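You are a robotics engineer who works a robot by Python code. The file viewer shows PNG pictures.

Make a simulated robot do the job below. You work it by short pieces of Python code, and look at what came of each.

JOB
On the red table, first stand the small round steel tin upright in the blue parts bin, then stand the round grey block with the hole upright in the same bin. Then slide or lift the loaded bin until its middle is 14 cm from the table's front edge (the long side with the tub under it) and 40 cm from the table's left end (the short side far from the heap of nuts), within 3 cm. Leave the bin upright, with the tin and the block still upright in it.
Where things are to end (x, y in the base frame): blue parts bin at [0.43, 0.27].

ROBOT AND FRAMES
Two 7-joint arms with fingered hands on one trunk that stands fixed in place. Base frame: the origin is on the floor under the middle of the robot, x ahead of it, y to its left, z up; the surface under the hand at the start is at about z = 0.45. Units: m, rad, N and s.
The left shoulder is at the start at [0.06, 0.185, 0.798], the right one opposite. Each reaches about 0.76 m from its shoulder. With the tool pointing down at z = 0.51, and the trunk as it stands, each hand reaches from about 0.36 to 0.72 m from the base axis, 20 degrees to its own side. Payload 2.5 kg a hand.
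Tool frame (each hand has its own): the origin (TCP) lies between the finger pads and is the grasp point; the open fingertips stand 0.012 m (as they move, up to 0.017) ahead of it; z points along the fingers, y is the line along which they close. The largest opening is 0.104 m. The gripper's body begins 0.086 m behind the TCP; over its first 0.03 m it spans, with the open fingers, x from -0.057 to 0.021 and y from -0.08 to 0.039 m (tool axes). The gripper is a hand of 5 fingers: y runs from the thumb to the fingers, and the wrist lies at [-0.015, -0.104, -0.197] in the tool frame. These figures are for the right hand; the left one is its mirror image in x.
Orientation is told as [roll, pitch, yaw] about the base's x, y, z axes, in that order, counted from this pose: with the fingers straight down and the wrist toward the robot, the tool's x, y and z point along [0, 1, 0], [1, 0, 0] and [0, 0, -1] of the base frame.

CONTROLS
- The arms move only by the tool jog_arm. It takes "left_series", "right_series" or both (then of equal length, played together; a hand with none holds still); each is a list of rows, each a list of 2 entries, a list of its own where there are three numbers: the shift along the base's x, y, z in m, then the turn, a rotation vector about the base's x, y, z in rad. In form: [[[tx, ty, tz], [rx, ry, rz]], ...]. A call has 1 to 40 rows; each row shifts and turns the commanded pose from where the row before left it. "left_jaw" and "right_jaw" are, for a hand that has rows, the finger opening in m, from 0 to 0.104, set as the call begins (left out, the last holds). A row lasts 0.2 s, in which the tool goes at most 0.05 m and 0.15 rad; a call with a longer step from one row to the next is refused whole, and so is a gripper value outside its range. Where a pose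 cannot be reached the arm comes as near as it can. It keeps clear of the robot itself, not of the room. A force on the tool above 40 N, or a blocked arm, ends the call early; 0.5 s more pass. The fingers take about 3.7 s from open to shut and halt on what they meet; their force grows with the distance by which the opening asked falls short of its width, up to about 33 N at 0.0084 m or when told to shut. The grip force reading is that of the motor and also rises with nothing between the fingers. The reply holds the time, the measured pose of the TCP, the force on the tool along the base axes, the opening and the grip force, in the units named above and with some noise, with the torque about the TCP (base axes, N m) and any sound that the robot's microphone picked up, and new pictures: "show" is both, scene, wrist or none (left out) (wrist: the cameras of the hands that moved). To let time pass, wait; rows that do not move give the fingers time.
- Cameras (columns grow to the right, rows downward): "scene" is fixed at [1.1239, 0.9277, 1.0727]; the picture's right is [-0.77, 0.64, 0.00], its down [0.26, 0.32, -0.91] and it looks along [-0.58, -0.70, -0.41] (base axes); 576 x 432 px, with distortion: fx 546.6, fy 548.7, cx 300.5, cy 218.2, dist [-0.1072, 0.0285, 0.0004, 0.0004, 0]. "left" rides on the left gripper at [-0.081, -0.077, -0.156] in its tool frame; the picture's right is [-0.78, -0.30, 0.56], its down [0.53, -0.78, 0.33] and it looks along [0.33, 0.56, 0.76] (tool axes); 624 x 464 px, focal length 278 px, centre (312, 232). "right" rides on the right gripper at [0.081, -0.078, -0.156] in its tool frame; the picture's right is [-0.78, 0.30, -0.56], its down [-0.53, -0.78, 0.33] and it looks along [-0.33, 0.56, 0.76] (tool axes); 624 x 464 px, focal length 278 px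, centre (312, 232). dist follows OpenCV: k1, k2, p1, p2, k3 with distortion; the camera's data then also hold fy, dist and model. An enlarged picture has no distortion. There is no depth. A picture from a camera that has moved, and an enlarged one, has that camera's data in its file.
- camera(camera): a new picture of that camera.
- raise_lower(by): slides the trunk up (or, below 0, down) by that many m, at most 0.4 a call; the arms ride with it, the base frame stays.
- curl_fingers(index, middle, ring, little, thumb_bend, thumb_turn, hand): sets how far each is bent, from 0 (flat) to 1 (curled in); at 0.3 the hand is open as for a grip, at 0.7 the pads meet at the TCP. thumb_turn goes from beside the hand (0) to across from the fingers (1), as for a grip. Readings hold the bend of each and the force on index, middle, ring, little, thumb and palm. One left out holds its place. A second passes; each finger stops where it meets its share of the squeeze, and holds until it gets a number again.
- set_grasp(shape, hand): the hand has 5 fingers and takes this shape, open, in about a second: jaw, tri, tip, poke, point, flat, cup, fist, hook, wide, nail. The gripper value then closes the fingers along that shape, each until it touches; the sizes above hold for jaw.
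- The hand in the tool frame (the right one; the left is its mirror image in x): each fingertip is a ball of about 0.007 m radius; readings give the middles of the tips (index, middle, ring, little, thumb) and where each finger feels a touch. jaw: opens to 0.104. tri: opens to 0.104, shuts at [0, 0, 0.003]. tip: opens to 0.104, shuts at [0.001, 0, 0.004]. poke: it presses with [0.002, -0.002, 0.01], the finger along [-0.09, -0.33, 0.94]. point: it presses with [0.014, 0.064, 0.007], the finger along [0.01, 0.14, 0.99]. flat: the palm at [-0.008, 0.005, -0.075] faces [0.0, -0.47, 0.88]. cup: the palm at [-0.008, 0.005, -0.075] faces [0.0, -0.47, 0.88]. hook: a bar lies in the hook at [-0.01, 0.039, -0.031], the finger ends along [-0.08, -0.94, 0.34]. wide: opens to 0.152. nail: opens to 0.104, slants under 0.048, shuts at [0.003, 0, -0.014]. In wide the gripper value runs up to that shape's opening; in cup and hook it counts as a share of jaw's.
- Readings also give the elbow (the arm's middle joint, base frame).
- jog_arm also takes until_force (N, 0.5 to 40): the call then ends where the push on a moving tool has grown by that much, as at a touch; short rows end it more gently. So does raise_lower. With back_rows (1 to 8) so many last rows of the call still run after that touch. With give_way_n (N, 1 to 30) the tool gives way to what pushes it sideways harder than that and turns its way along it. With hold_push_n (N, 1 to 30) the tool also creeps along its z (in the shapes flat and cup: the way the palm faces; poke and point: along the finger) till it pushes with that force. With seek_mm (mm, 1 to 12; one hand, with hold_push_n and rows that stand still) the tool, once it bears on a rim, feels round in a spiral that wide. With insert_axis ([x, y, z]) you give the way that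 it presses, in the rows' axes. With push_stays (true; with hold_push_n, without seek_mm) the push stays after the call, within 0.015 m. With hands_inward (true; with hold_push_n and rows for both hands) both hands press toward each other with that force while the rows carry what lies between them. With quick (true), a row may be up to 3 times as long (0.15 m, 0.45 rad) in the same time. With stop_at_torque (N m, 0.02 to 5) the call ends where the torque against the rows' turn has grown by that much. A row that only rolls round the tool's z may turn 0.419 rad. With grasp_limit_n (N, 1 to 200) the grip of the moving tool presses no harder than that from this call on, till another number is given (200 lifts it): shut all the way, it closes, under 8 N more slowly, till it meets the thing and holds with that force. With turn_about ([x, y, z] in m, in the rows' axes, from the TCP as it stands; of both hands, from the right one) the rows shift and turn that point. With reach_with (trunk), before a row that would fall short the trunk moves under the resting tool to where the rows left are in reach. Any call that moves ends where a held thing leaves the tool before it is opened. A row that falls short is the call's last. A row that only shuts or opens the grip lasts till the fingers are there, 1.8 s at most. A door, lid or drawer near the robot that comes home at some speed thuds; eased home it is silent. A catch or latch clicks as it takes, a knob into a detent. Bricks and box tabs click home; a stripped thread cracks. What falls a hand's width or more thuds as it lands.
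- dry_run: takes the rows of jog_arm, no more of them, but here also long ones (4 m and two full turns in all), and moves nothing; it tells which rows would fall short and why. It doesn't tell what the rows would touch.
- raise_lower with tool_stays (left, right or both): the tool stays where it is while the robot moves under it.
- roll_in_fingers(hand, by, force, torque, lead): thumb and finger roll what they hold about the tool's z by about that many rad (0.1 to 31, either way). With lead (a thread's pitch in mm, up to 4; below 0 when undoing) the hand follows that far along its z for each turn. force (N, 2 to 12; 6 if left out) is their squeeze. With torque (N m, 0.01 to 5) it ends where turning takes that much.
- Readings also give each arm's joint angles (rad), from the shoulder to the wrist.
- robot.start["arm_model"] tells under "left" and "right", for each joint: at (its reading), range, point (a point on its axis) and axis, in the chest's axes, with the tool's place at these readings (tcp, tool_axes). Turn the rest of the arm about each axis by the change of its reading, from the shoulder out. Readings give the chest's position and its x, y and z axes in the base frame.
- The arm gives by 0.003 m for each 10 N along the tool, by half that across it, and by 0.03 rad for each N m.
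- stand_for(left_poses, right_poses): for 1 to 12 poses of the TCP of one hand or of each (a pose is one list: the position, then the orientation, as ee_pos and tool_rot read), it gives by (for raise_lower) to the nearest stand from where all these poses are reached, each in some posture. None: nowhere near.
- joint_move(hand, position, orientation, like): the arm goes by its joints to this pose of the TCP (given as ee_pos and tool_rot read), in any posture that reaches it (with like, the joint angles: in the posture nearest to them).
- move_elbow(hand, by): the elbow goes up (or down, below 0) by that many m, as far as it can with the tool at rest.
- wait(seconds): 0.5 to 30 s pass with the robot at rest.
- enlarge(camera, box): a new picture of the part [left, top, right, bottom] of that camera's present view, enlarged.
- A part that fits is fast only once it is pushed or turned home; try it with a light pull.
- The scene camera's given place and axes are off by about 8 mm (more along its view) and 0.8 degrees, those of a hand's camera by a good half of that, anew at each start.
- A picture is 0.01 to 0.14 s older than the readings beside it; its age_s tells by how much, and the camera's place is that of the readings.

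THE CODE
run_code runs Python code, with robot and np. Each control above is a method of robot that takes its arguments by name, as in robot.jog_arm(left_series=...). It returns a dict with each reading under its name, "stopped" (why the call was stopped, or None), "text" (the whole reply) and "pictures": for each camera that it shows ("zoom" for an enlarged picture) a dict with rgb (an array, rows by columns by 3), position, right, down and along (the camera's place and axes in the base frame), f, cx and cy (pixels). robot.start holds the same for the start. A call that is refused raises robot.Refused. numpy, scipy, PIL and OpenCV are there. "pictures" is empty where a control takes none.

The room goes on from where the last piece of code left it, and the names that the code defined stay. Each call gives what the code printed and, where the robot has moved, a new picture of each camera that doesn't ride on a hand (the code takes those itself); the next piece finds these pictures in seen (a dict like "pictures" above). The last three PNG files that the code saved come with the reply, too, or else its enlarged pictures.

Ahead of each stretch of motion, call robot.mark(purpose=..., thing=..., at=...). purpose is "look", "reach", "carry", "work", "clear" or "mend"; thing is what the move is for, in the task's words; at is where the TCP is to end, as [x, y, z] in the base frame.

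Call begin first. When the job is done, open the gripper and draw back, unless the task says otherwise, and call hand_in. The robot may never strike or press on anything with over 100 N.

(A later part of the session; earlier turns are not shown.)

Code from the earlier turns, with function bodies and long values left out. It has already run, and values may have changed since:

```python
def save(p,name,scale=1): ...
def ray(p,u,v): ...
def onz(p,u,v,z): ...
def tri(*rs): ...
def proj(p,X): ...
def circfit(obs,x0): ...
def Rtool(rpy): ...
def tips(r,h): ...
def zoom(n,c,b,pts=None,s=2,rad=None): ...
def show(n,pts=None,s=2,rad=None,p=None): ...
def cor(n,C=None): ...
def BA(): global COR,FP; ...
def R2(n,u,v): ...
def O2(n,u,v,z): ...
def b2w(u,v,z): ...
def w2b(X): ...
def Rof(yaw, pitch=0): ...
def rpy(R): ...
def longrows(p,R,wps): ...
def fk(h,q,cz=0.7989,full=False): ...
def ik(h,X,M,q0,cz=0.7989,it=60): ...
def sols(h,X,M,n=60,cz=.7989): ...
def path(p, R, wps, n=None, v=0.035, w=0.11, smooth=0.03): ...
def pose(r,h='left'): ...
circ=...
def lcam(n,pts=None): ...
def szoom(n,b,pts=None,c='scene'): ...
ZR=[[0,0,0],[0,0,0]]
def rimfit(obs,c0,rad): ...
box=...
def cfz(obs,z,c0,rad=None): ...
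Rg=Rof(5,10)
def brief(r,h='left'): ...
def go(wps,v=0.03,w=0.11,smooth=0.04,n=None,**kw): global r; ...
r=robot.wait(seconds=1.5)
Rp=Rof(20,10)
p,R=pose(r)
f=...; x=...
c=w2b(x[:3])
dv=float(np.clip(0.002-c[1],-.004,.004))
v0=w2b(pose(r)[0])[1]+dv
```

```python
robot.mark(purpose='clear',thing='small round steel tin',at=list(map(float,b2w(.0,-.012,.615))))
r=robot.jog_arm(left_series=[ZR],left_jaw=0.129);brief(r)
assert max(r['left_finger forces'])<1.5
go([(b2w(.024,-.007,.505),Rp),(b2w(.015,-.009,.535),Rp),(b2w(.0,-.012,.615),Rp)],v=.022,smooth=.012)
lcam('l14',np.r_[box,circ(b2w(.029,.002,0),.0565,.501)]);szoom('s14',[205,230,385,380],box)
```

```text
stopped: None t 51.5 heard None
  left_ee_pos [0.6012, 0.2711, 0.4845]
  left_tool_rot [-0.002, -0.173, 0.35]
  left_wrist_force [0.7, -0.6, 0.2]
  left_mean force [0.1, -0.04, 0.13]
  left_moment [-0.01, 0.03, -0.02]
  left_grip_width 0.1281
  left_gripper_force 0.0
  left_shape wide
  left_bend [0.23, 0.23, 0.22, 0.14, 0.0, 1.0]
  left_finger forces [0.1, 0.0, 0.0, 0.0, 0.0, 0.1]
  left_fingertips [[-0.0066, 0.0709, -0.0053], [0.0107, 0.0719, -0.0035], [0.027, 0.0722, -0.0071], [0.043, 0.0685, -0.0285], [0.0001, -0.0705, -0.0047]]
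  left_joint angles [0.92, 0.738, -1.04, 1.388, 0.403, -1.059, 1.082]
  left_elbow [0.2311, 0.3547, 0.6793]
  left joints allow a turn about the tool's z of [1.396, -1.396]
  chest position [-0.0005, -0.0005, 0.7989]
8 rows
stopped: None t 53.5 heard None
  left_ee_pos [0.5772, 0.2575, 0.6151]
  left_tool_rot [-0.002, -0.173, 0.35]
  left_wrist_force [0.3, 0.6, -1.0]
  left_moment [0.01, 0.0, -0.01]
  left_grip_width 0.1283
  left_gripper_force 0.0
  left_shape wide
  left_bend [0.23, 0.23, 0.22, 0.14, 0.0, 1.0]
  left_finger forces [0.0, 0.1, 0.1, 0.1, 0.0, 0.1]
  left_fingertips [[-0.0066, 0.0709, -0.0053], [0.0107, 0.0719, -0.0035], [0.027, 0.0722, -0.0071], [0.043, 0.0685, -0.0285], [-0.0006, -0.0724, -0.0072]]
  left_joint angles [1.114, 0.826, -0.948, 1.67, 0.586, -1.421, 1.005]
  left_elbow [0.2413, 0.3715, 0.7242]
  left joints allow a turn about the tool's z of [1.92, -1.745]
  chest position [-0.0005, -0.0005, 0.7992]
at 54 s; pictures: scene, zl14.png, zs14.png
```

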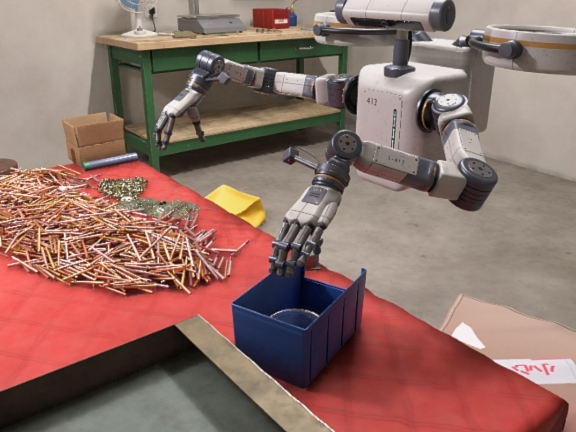

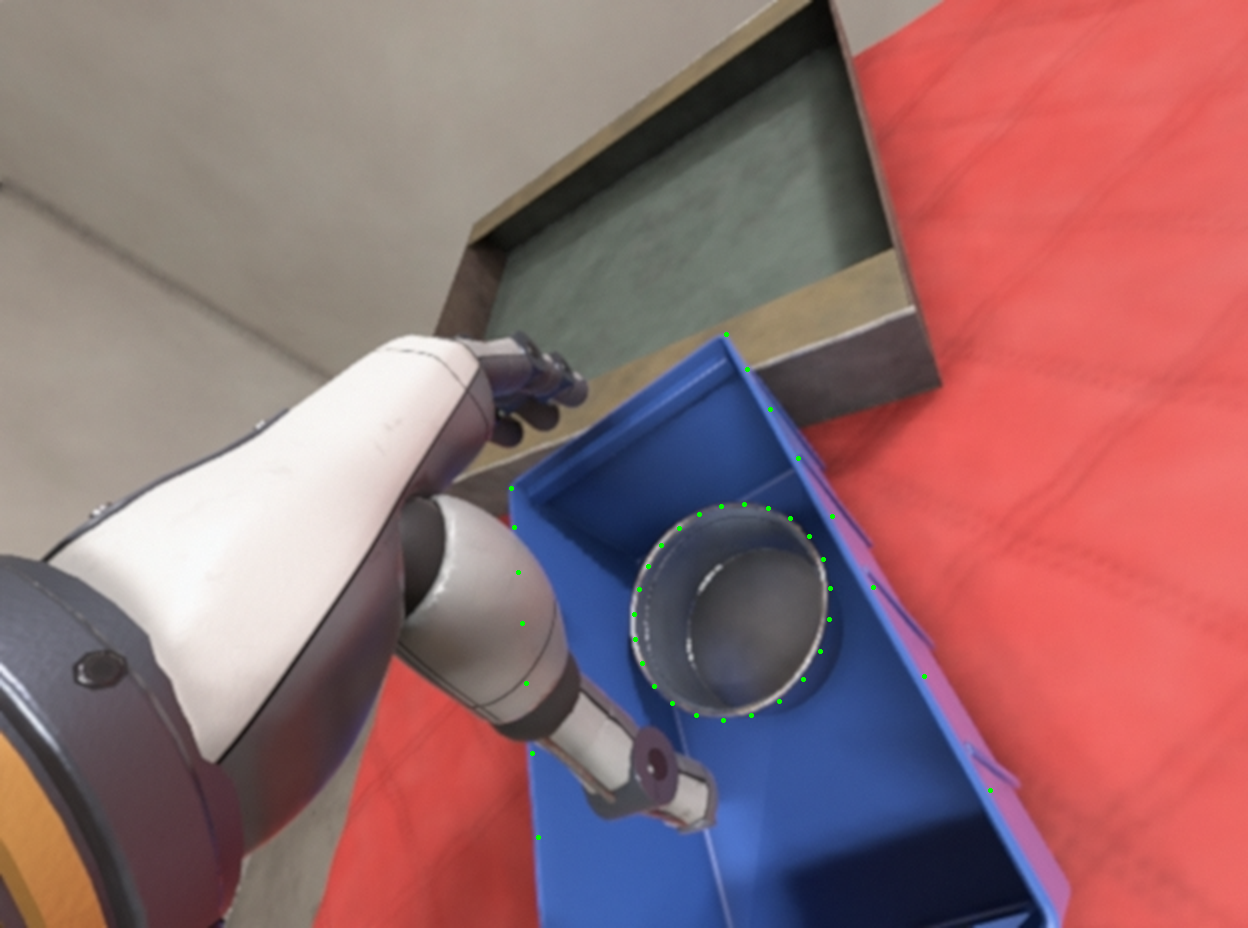

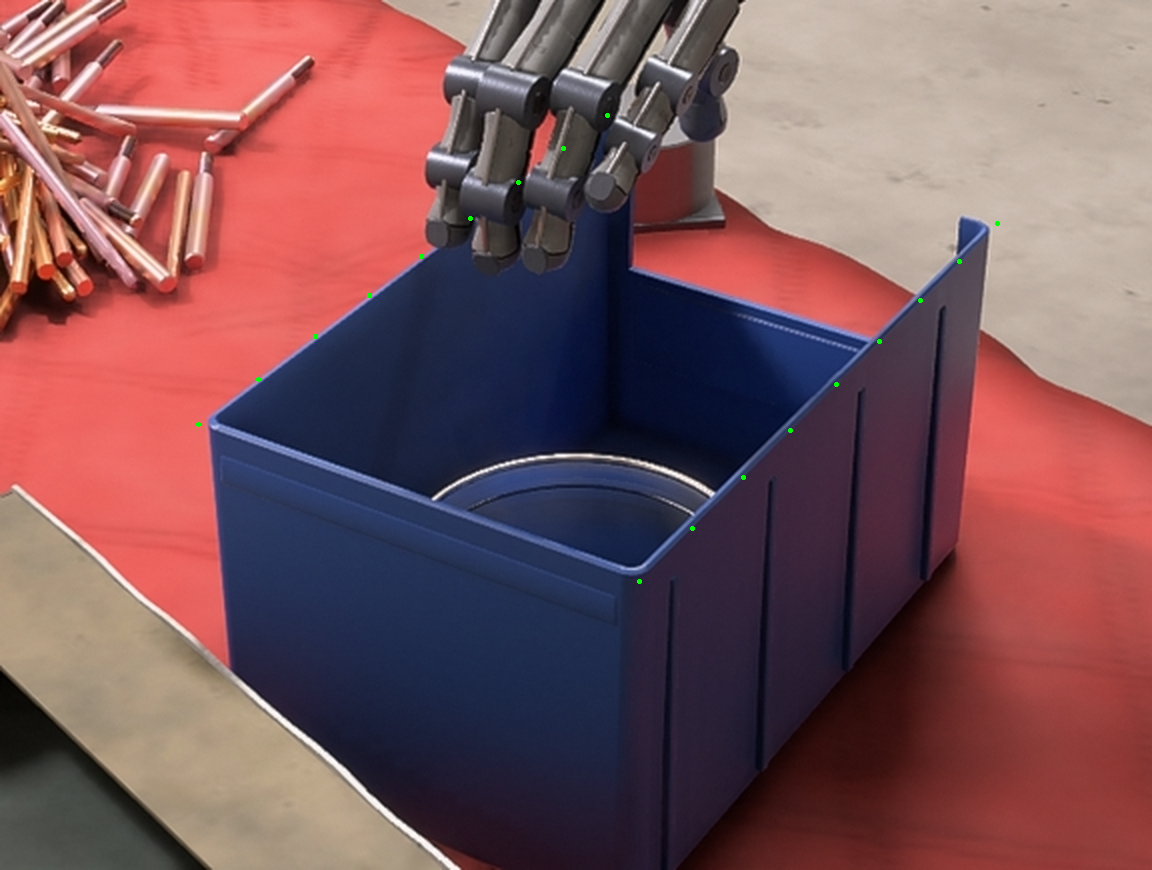

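```python
Rb=Rof(-31);BLK=np.array([.3702,.0368])
GB=np.r_[BLK,.4715]-0.003*Rb[:,0]
robot.mark(purpose='reach',thing='round grey block with the hole',at=list(map(float,GB)))
go([([.48,.17,.635],Rof(0,5)),([.385,.055,.62],Rof(-26,0)),(GB+[0,0,.065],Rb)],v=.033,smooth=.05,left_jaw=0.085,grasp_limit_n=200)
lcam('l15',circ(BLK,.03,.488));szoom('s15',[255,190,375,280],circ(BLK,.03,.488))
```

```text
15 rows
stopped: None t 57.7 heard None
  left_ee_pos [0.3688, 0.0324, 0.5364]
  left_tool_rot [0.002, 0.001, -0.536]
  left_wrist_force [-0.3, 0.2, -0.4]
  left_moment [0.0, -0.01, 0.02]
  left_grip_width 0.0852
  left_gripper_force 0.1
  left_shape wide
  left_bend [0.37, 0.37, 0.37, 0.39, 0.37, 0.98]
  left_finger forces [0.0, 0.0, 0.1, 0.1, 0.0, 0.0]
  left_fingertips [[-0.0063, 0.0501, 0.0046], [0.0109, 0.0499, 0.0044], [0.0269, 0.0498, 0.0002], [0.042, 0.049, -0.0151], [0.0002, -0.0496, 0.0028]]
  left_joint angles [0.902, 0.707, -1.164, 2.311, 0.656, -1.435, 0.869]
  left_elbow [0.2373, 0.3437, 0.6715]
  left joints allow a turn about the tool's z of [3.84, -0.698]
  chest position [-0.0005, -0.0005, 0.799]
at 58 s; pictures: scene, zl15.png, zs15.png
```

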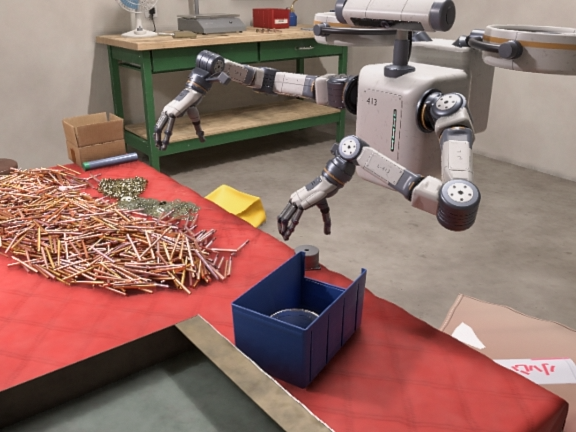

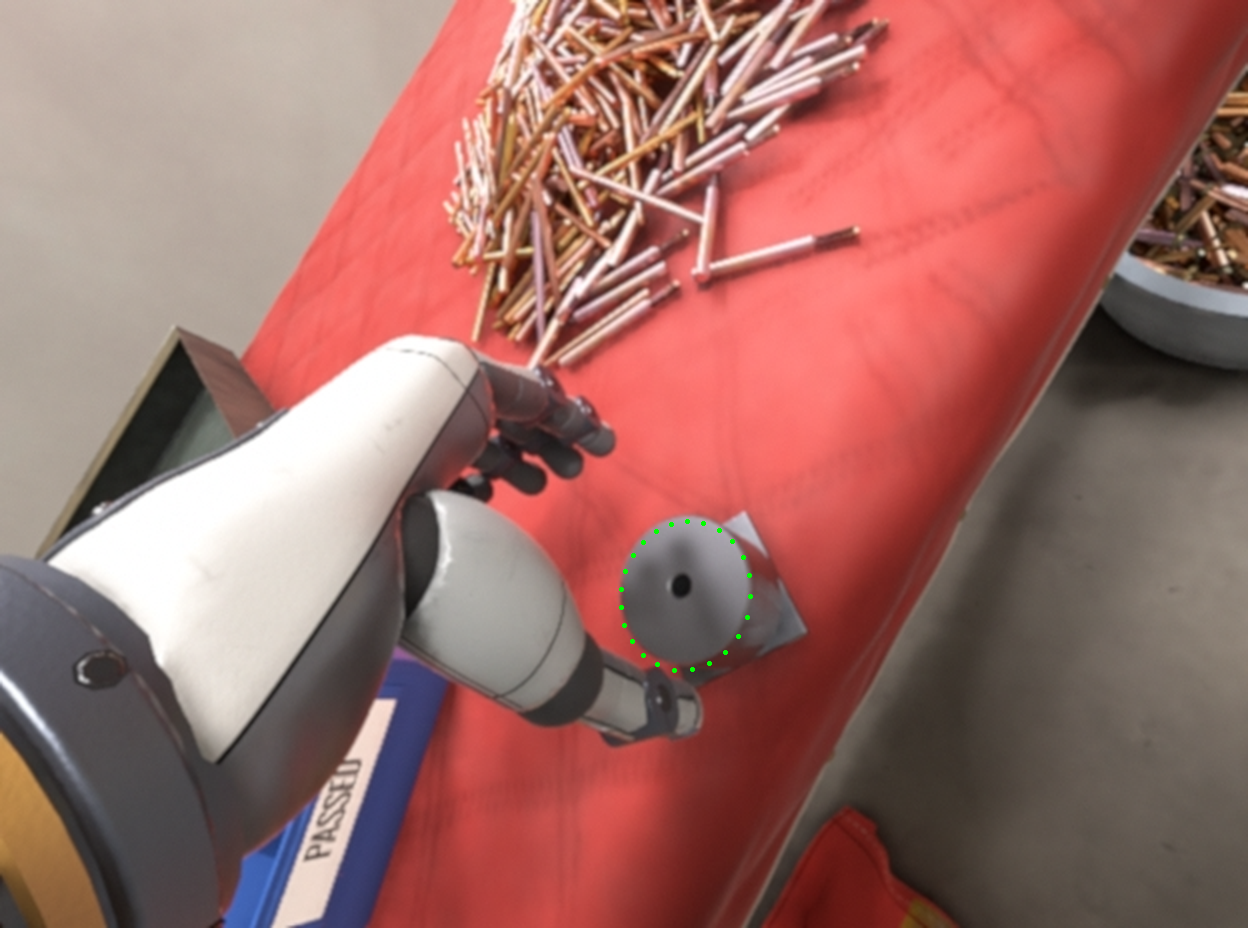

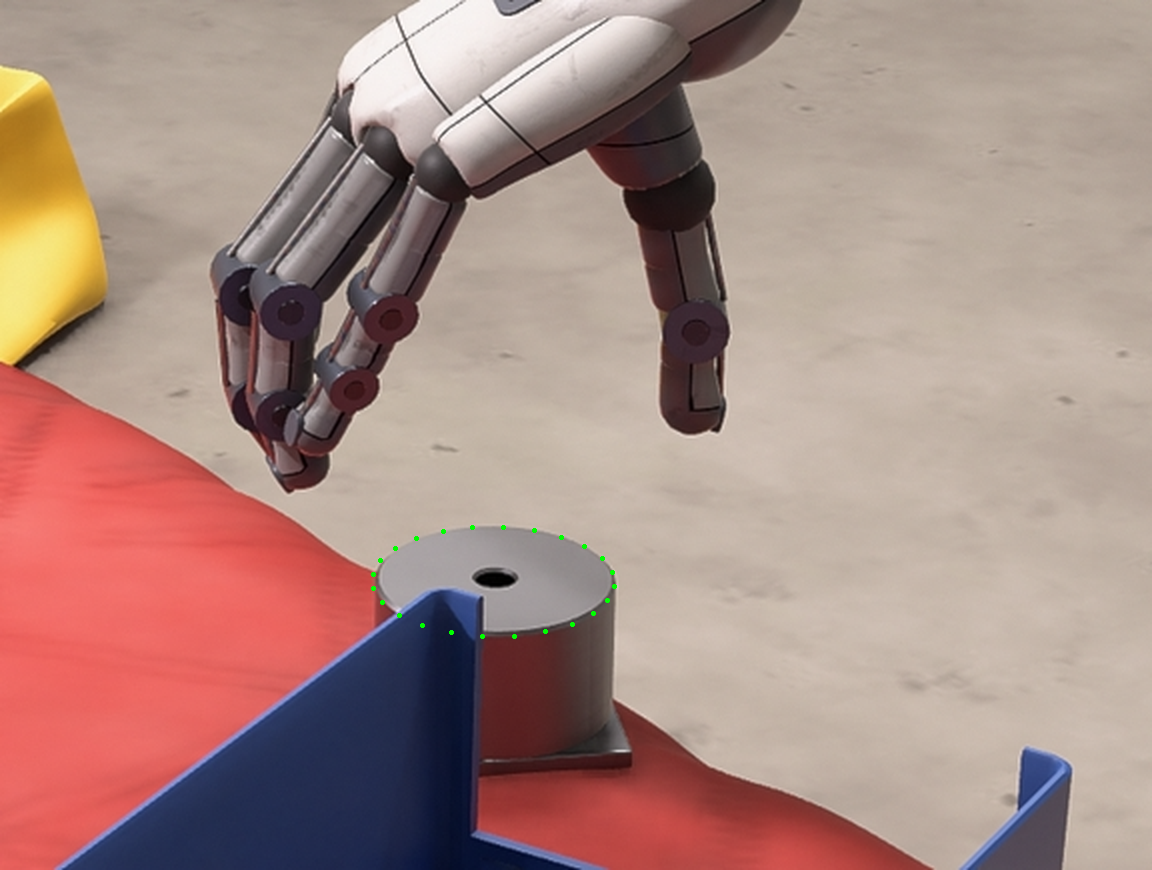

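```python
X,e=tri(R2('l15',681,585),R2('s15',495,577));print(X,e)
assert np.linalg.norm(X[:2]-BLK)<.005
BLK=(BLK+2*X[:2])/3
GB=np.r_[BLK,.471]-0.003*Rb[:,0]
go([(GB,Rb)],v=.016)
assert not r['stopped'] and max(r['left_finger forces'])<1.0
r=robot.jog_arm(left_series=[ZR],left_jaw=0.046,grasp_limit_n=24);brief(r)
rgb_=r
lcam('l16');szoom('s16',[255,190,375,280])
```

```text
[0.3704 0.0353 0.489 ] [0.0016042488599014662, 0.001604248859901589]
6 rows
stopped: None t 62.5 heard None
  left_ee_pos [0.3681, 0.0356, 0.4744]
  left_tool_rot [0.003, 0.001, -0.542]
  left_wrist_force [0.5, 0.3, 0.2]
  left_moment [-0.02, -0.03, -0.01]
  left_grip_width 0.0852
  left_gripper_force 0.0
  left_shape wide
  left_bend [0.37, 0.37, 0.37, 0.39, 0.37, 0.98]
  left_finger forces [0.1, 0.1, 0.0, 0.0, 0.0, 0.0]
  left_fingertips [[-0.0063, 0.0501, 0.0046], [0.0109, 0.0499, 0.0044], [0.0269, 0.0498, 0.0002], [0.042, 0.049, -0.0151], [0.0002, -0.0496, 0.0028]]
  left_joint angles [0.78, 0.733, -1.274, 2.215, 0.476, -1.251, 0.862]
  left_elbow [0.2166, 0.3516, 0.6539]
  left joints allow a turn about the tool's z of [3.84, -0.873]
  chest position [-0.0005, -0.0005, 0.7992]
stopped: None t 64.0 heard None
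  left_ee_pos [0.3685, 0.0357, 0.4743]
  left_tool_rot [0.004, -0.003, -0.541]
  left_wrist_force [-1.2, 2.4, 0.4]
  left_mean force [-0.61, 0.16, 0.08]
  left_moment [0.02, 0.0, 0.03]
  left_grip_width 0.0481
  left_gripper_force 16.3
  left_shape wide
  left_bend [0.5, 0.5, 0.55, 0.56, 0.53, 1.0]
  left_finger forces [11.3, 7.7, 0.0, 0.0, 20.6, 0.0]
  left_fingertips [[-0.006, 0.033, 0.0037], [0.0108, 0.0328, 0.0037], [0.0274, 0.0263, -0.0003], [0.0421, 0.0282, -0.0128], [-0.0001, -0.0338, 0.003]]
  left_touch [[-0.0054, 0.0295, 0.0043], [0.0101, 0.0286, 0.0032], None, None, [0.001, -0.0303, 0.0031]]
  left_joint angles [0.78, 0.731, -1.274, 2.213, 0.475, -1.253, 0.862]
  left_elbow [0.2166, 0.3516, 0.6539]
  left joints allow a turn about the tool's z of [3.84, -0.873]
  chest position [-0.0006, -0.0005, 0.7992]
at 65 s; pictures: scene, zl16.png, zs16.png
```

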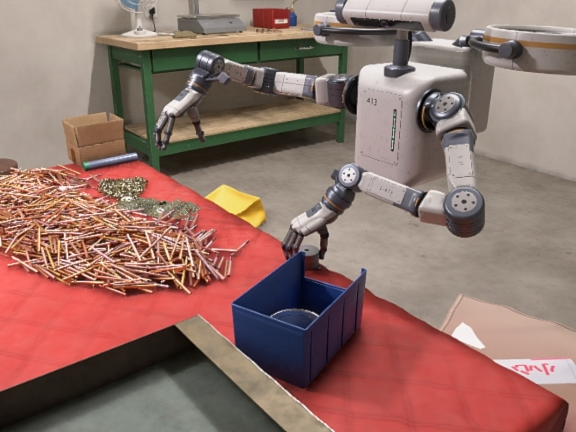

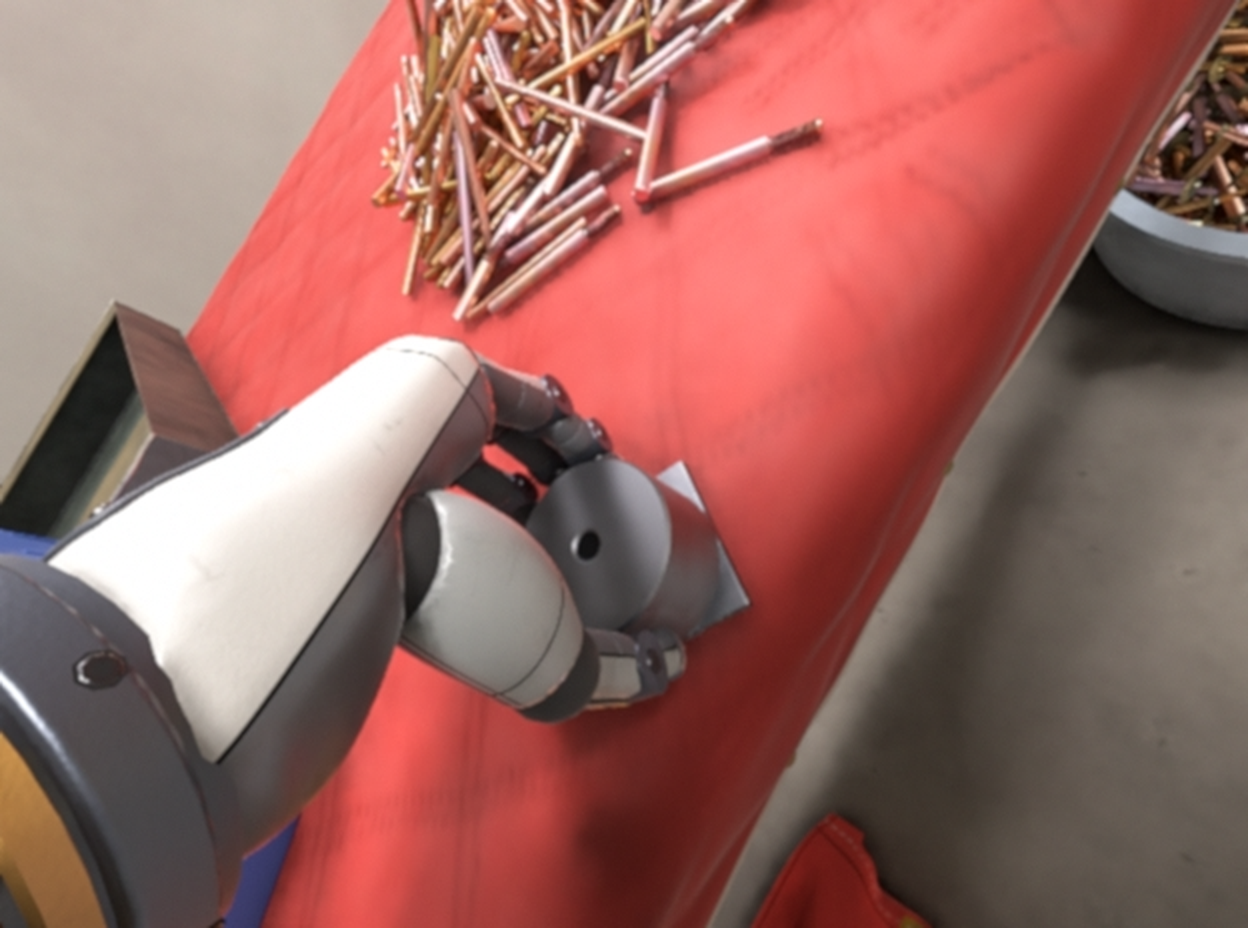

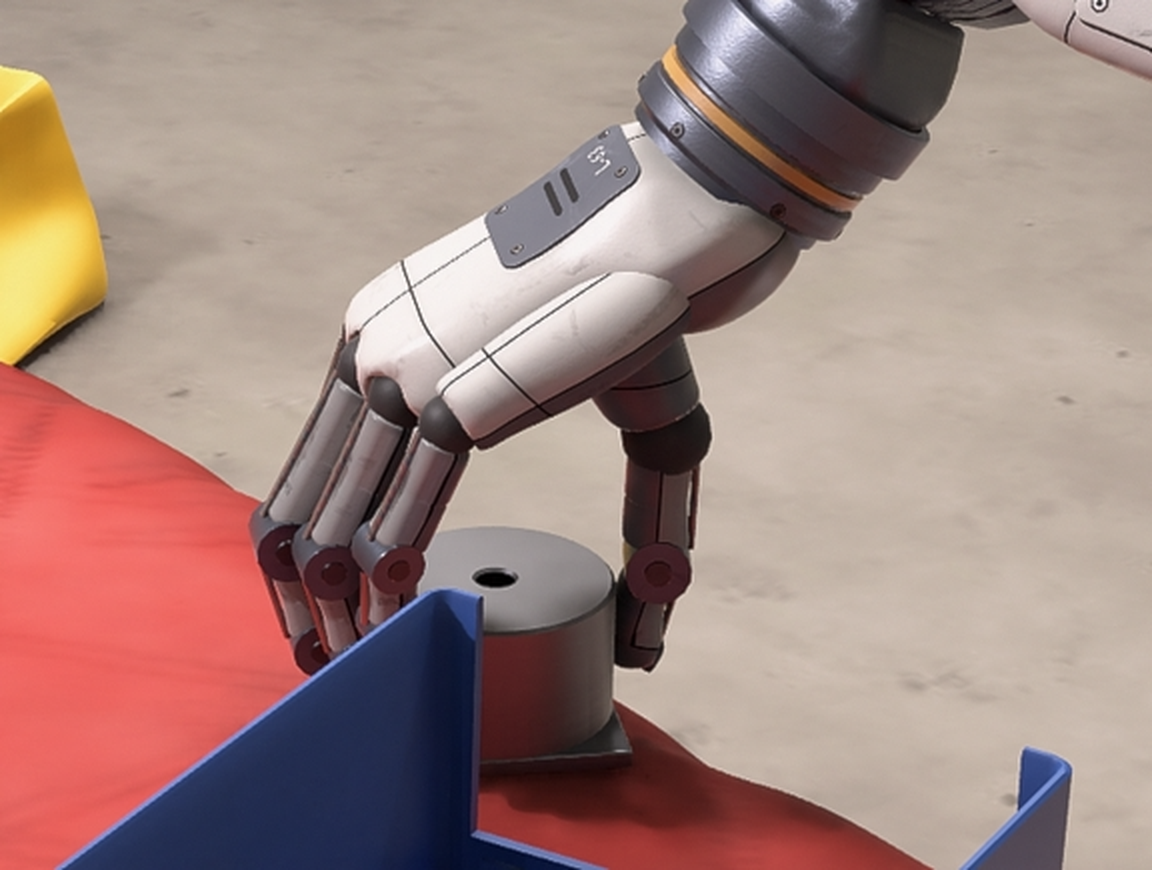

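```python
robot.mark(purpose='carry',thing='round grey block with the hole',at=list(map(float,b2w(-.074,.004,.478))))
p,R=pose(r)
go([(p+[0,0,.03],Rb)],v=.01)
lcam('l17');szoom('s17',[255,190,375,280])
```

```text
4 rows
stopped: None t 66.0 heard None
  left_ee_pos [0.3687, 0.0341, 0.5028]
  left_tool_rot [-0.008, 0.002, -0.541]
  left_wrist_force [0.1, -0.5, -8.8]
  left_moment [-0.01, 0.03, 0.02]
  left_grip_width 0.0497
  left_gripper_force 14.1
  left_shape wide
  left_bend [0.5, 0.5, 0.55, 0.56, 0.52, 1.0]
  left_finger forces [8.2, 5.4, 0.1, 0.0, 13.0, 0.0]
  left_fingertips [[-0.006, 0.033, 0.0037], [0.0108, 0.0328, 0.0037], [0.0275, 0.0259, -0.0004], [0.0421, 0.0282, -0.0128], [-0.0001, -0.0338, 0.003]]
  left_touch [[-0.0052, 0.0285, 0.004], [0.0102, 0.028, 0.0039], None, None, [0.0011, -0.0287, 0.0027]]
  left_joint angles [0.836, 0.728, -1.225, 2.257, 0.569, -1.321, 0.857]
  left_elbow [0.2211, 0.3495, 0.6612]
  left joints allow a turn about the tool's z of [3.84, -0.873]
  chest position [-0.0002, -0.0005, 0.7991]
at 67 s; pictures: scene, zl17.png, zs17.png
```

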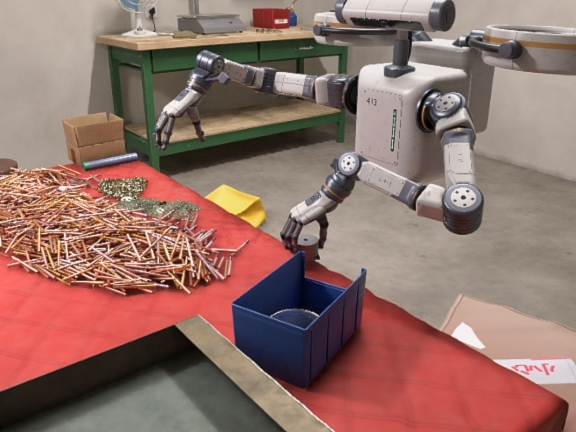

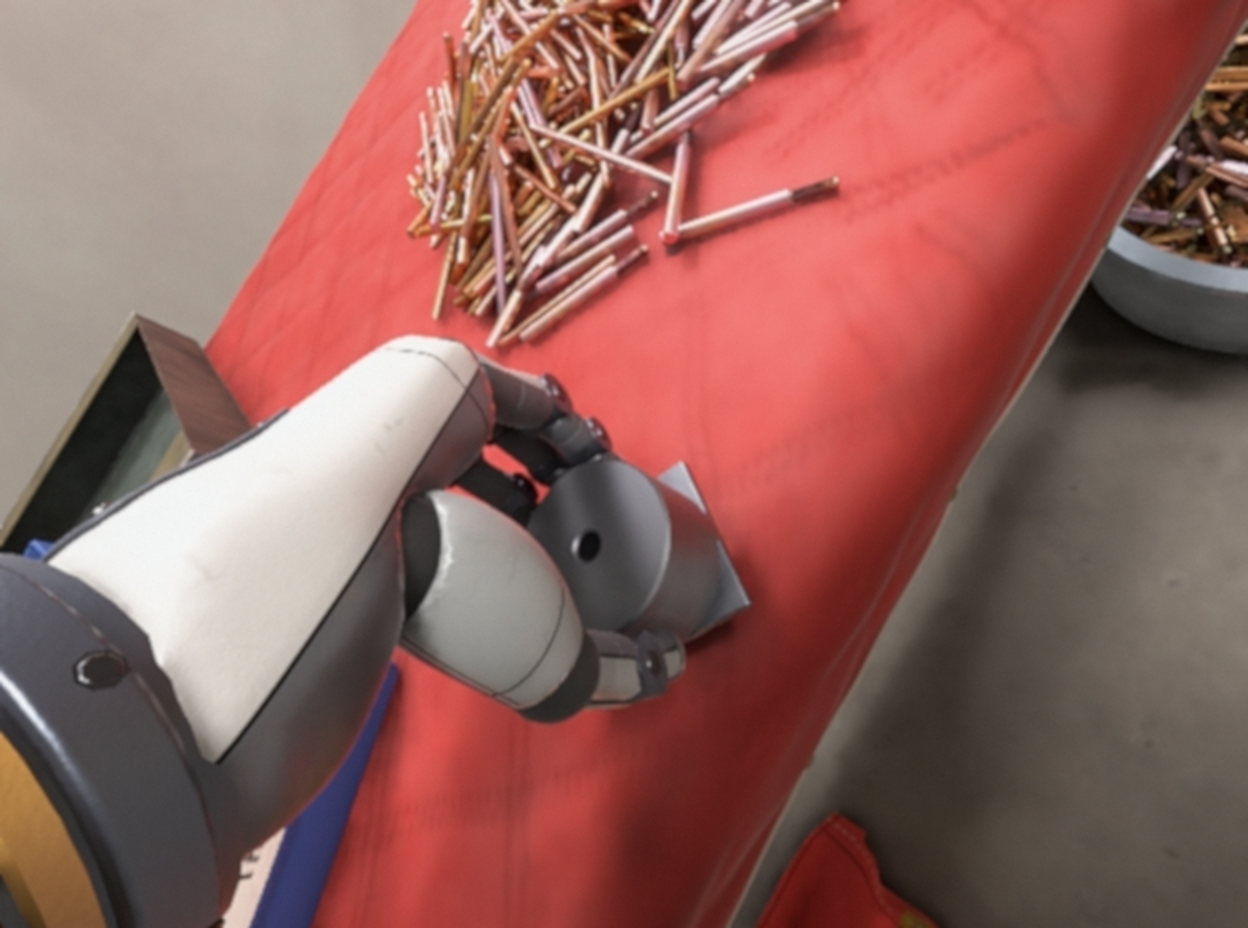

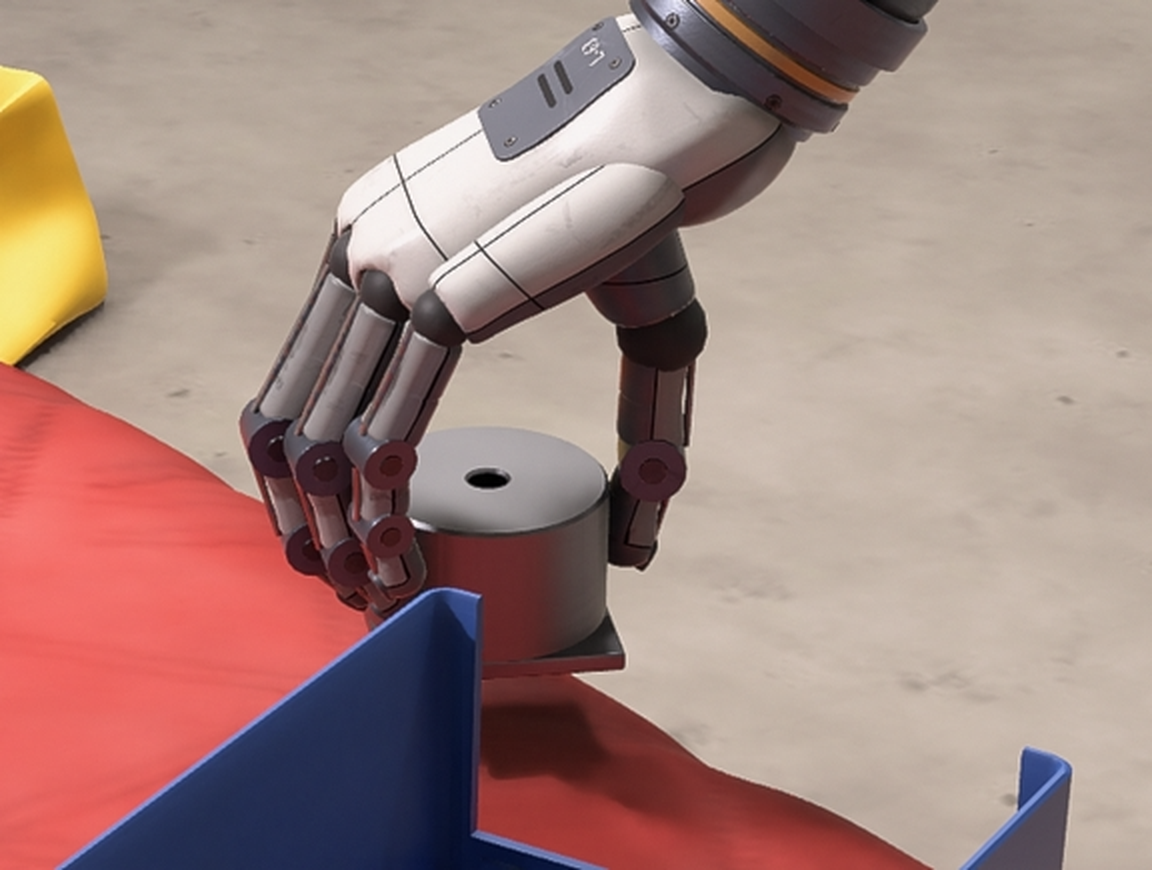

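```python
Rq=Rof(-70)
go([([.375,.06,.60],Rof(-36)),([.42,.16,.63],Rof(-52)),(b2w(-.082,.002,.625),Rof(-69)),(b2w(-.076,.004,.60),Rq)],v=.022,smooth=.035,left_jaw=0.040,grasp_limit_n=28)
print(w2b(pose(r)[0]))
lcam('l18',np.r_[box,circ(b2w(.031,.003,0),.0565,.501)]);szoom('s18',[225,190,405,340],box)
```

```text
21 rows
stopped: None t 74.7 heard None
  left_ee_pos [0.5037, 0.2459, 0.5986]
  left_tool_rot [0.005, -0.001, -1.224]
  left_wrist_force [0.4, 0.0, -8.8]
  left_moment [0.0, -0.01, -0.02]
  left_grip_width 0.0454
  left_gripper_force 21.3
  left_shape wide
  left_bend [0.5, 0.5, 0.57, 0.57, 0.55, 1.0]
  left_finger forces [12.2, 8.8, 0.2, 0.0, 20.1, 0.1]
  left_fingertips [[-0.006, 0.033, 0.0037], [0.0104, 0.0329, 0.0042], [0.0272, 0.025, -0.0001], [0.043, 0.0266, -0.0128], [-0.0001, -0.0338, 0.003]]
  left_touch [[-0.0054, 0.0295, 0.0038], [0.0087, 0.0273, 0.0045], None, None, [0.0007, -0.0291, 0.0033]]
  left_joint angles [1.155, 0.904, -0.867, 1.264, 1.742, -1.459, -0.963]
  left_elbow [0.2288, 0.3891, 0.7394]
  left joints allow a turn about the tool's z of [0.873, -3.84]
  chest position [0.0006, -0.0015, 0.7969]
[-0.074   0.0028  0.5986]
at 75 s; pictures: scene, zl18.png, zs18.png
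```

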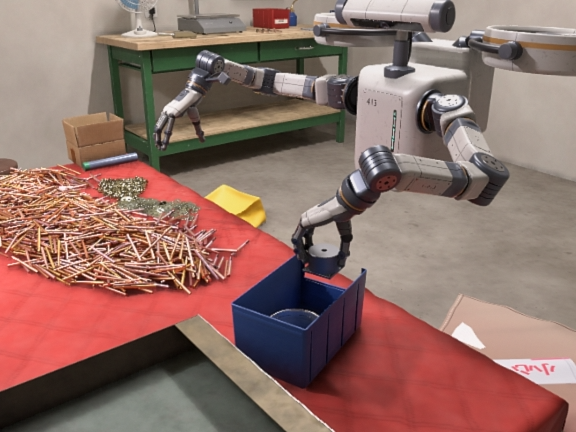

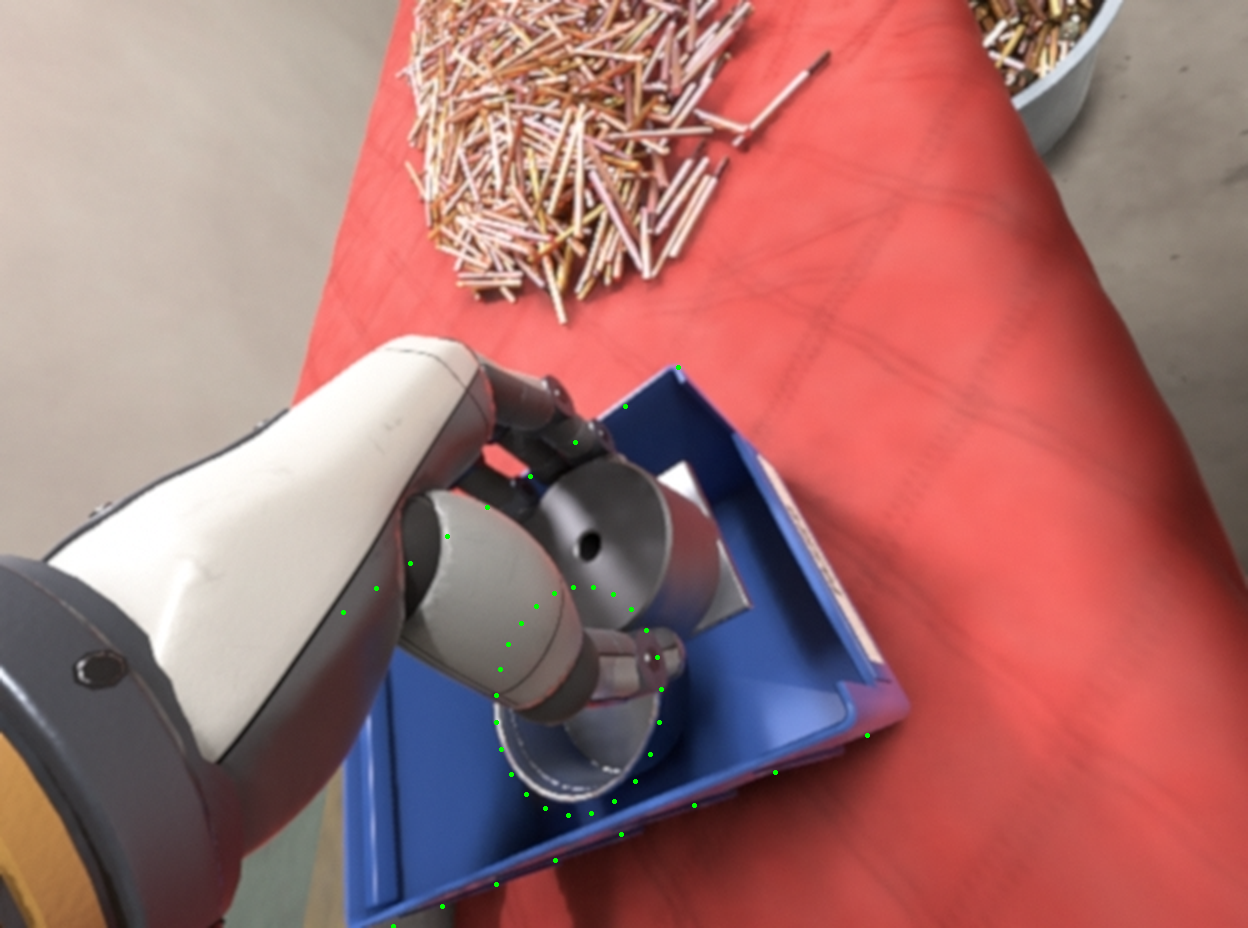

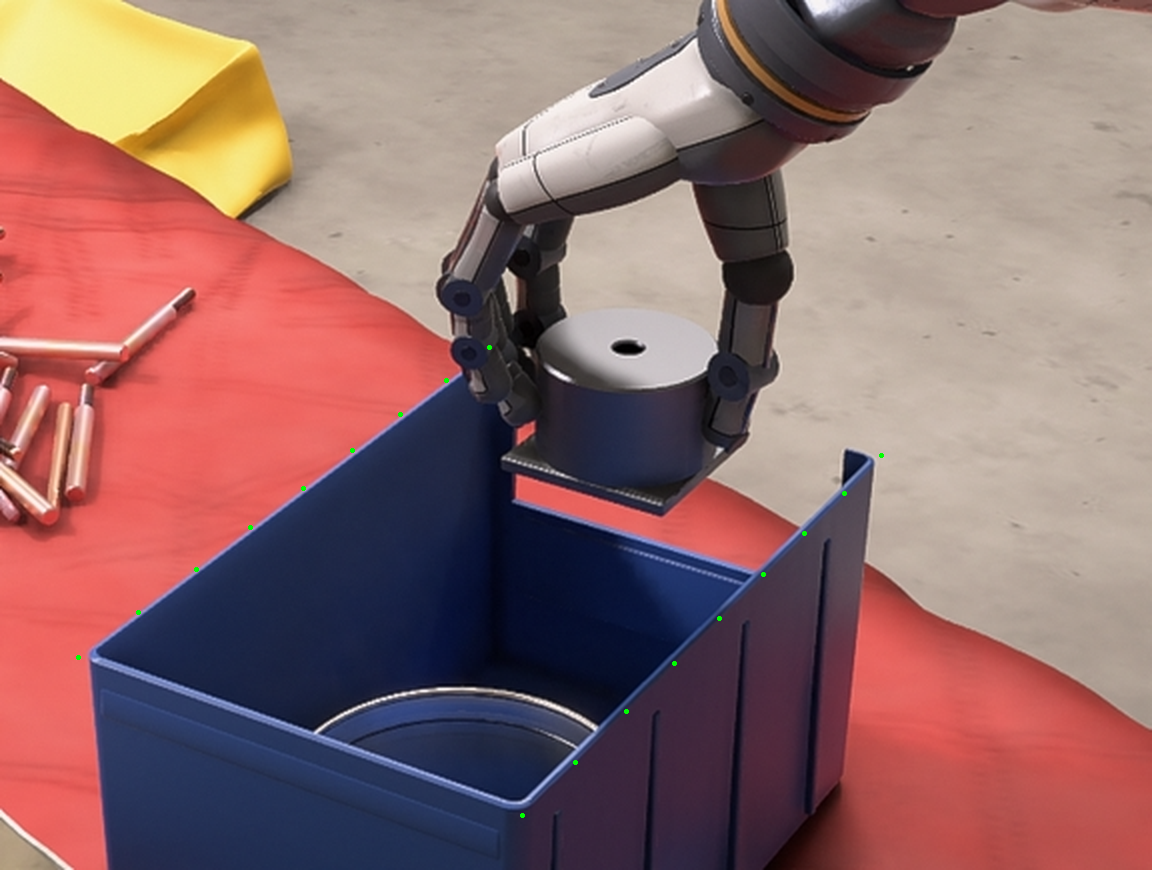

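```python
p,R=pose(r);p1,R1=pose(rgb_)
hole=p+R@(R1.T@(np.array([.3702,.0362,.489])-p1));print('hole by hand',w2b(hole),'by scene',w2b(O2('s18',628,346,hole[2])))
print('front wall in by hand cam',w2b(O2('l18',800,556,.518)),'foot corners',w2b(O2('l18',685,461,p[2]-.020)),w2b(O2('l18',751,606,p[2]-.020)))
go([(b2w(-.075,.001,.56),Rq),(b2w(-.075,.001,.548),Rq)],v=.018)
assert not r['stopped'];print(w2b(pose(r)[0]))
go([(b2w(-.075,.001,.470),Rq)],v=.006,until_force=5)
print(w2b(pose(r)[0]))
lcam('l19');szoom('s19',[225,210,405,360],box)
```

```text
hole by hand [-0.0727  0.0016  0.6133] by scene [-0.0753  0.0019  0.6133]
front wall in by hand cam [-0.1149  0.0028  0.518 ] foot corners [-0.1041 -0.0307  0.5786] [-0.1039  0.03    0.5786]
4 rows
stopped: None t 79.2 heard None
  left_ee_pos [0.5038, 0.2461, 0.5473]
  left_tool_rot [0.002, -0.002, -1.222]
  left_wrist_force [-0.1, 0.4, -8.9]
  left_moment [-0.02, 0.04, -0.01]
  left_grip_width 0.045
  left_gripper_force 20.0
  left_shape wide
  left_bend [0.5, 0.5, 0.57, 0.57, 0.55, 1.0]
  left_finger forces [11.7, 8.6, 0.4, 0.0, 19.3, 0.0]
  left_fingertips [[-0.0065, 0.0321, 0.0038], [0.0109, 0.033, 0.004], [0.0272, 0.025, -0.0001], [0.043, 0.0266, -0.0128], [0.0007, -0.0338, 0.0028]]
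  left_touch [[-0.0038, 0.0272, 0.0032], [0.0106, 0.0278, 0.004], [0.0228, 0.0202, 0.0004], None, [0.0015, -0.0299, 0.0033]]
  left_joint angles [1.045, 0.885, -0.873, 1.236, 1.723, -1.365, -1.037]
  left_elbow [0.2267, 0.3851, 0.7161]
  left joints allow a turn about the tool's z of [0.873, -3.84]
  chest position [0.0006, -0.0015, 0.7969]
[-0.0739  0.003   0.5473]
17 rows
stopped: stopped in row 17 (left hand): the force on the tool changed by as much as was asked; the commanded pose now lies on the row's line, as far along as the tool got t 83.5 heard None
  left_ee_pos [0.5021, 0.2424, 0.4776]
  left_tool_rot [-0.002, 0.002, -1.225]
  left_wrist_force [-0.2, 0.5, -5.6]
  left_moment [0.01, 0.02, -0.01]
  left_grip_width 0.0455
  left_gripper_force 23.6
  left_shape wide
  left_bend [0.5, 0.51, 0.57, 0.57, 0.55, 1.0]
  left_finger forces [13.4, 9.9, 0.3, 0.0, 21.9, 0.0]
  left_fingertips [[-0.0065, 0.0321, 0.0038], [0.0099, 0.0312, 0.0041], [0.0272, 0.025, -0.0001], [0.043, 0.0266, -0.0128], [0.0003, -0.0338, 0.0031]]
  left_touch [[-0.0045, 0.0285, 0.0032], [0.0088, 0.028, 0.0041], None, None, [0.0011, -0.0298, 0.0034]]
  left_joint angles [0.923, 0.829, -0.897, 1.147, 1.705, -1.239, -1.154]
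  left_elbow [0.2219, 0.375, 0.6918]
  left joints allow a turn about the tool's z of [0.698, -3.665]
  chest position [-0.0005, -0.0002, 0.7984]
[-0.0767  0.0001  0.4776]
at 84 s; pictures: scene, zl19.png, zs19.png
```

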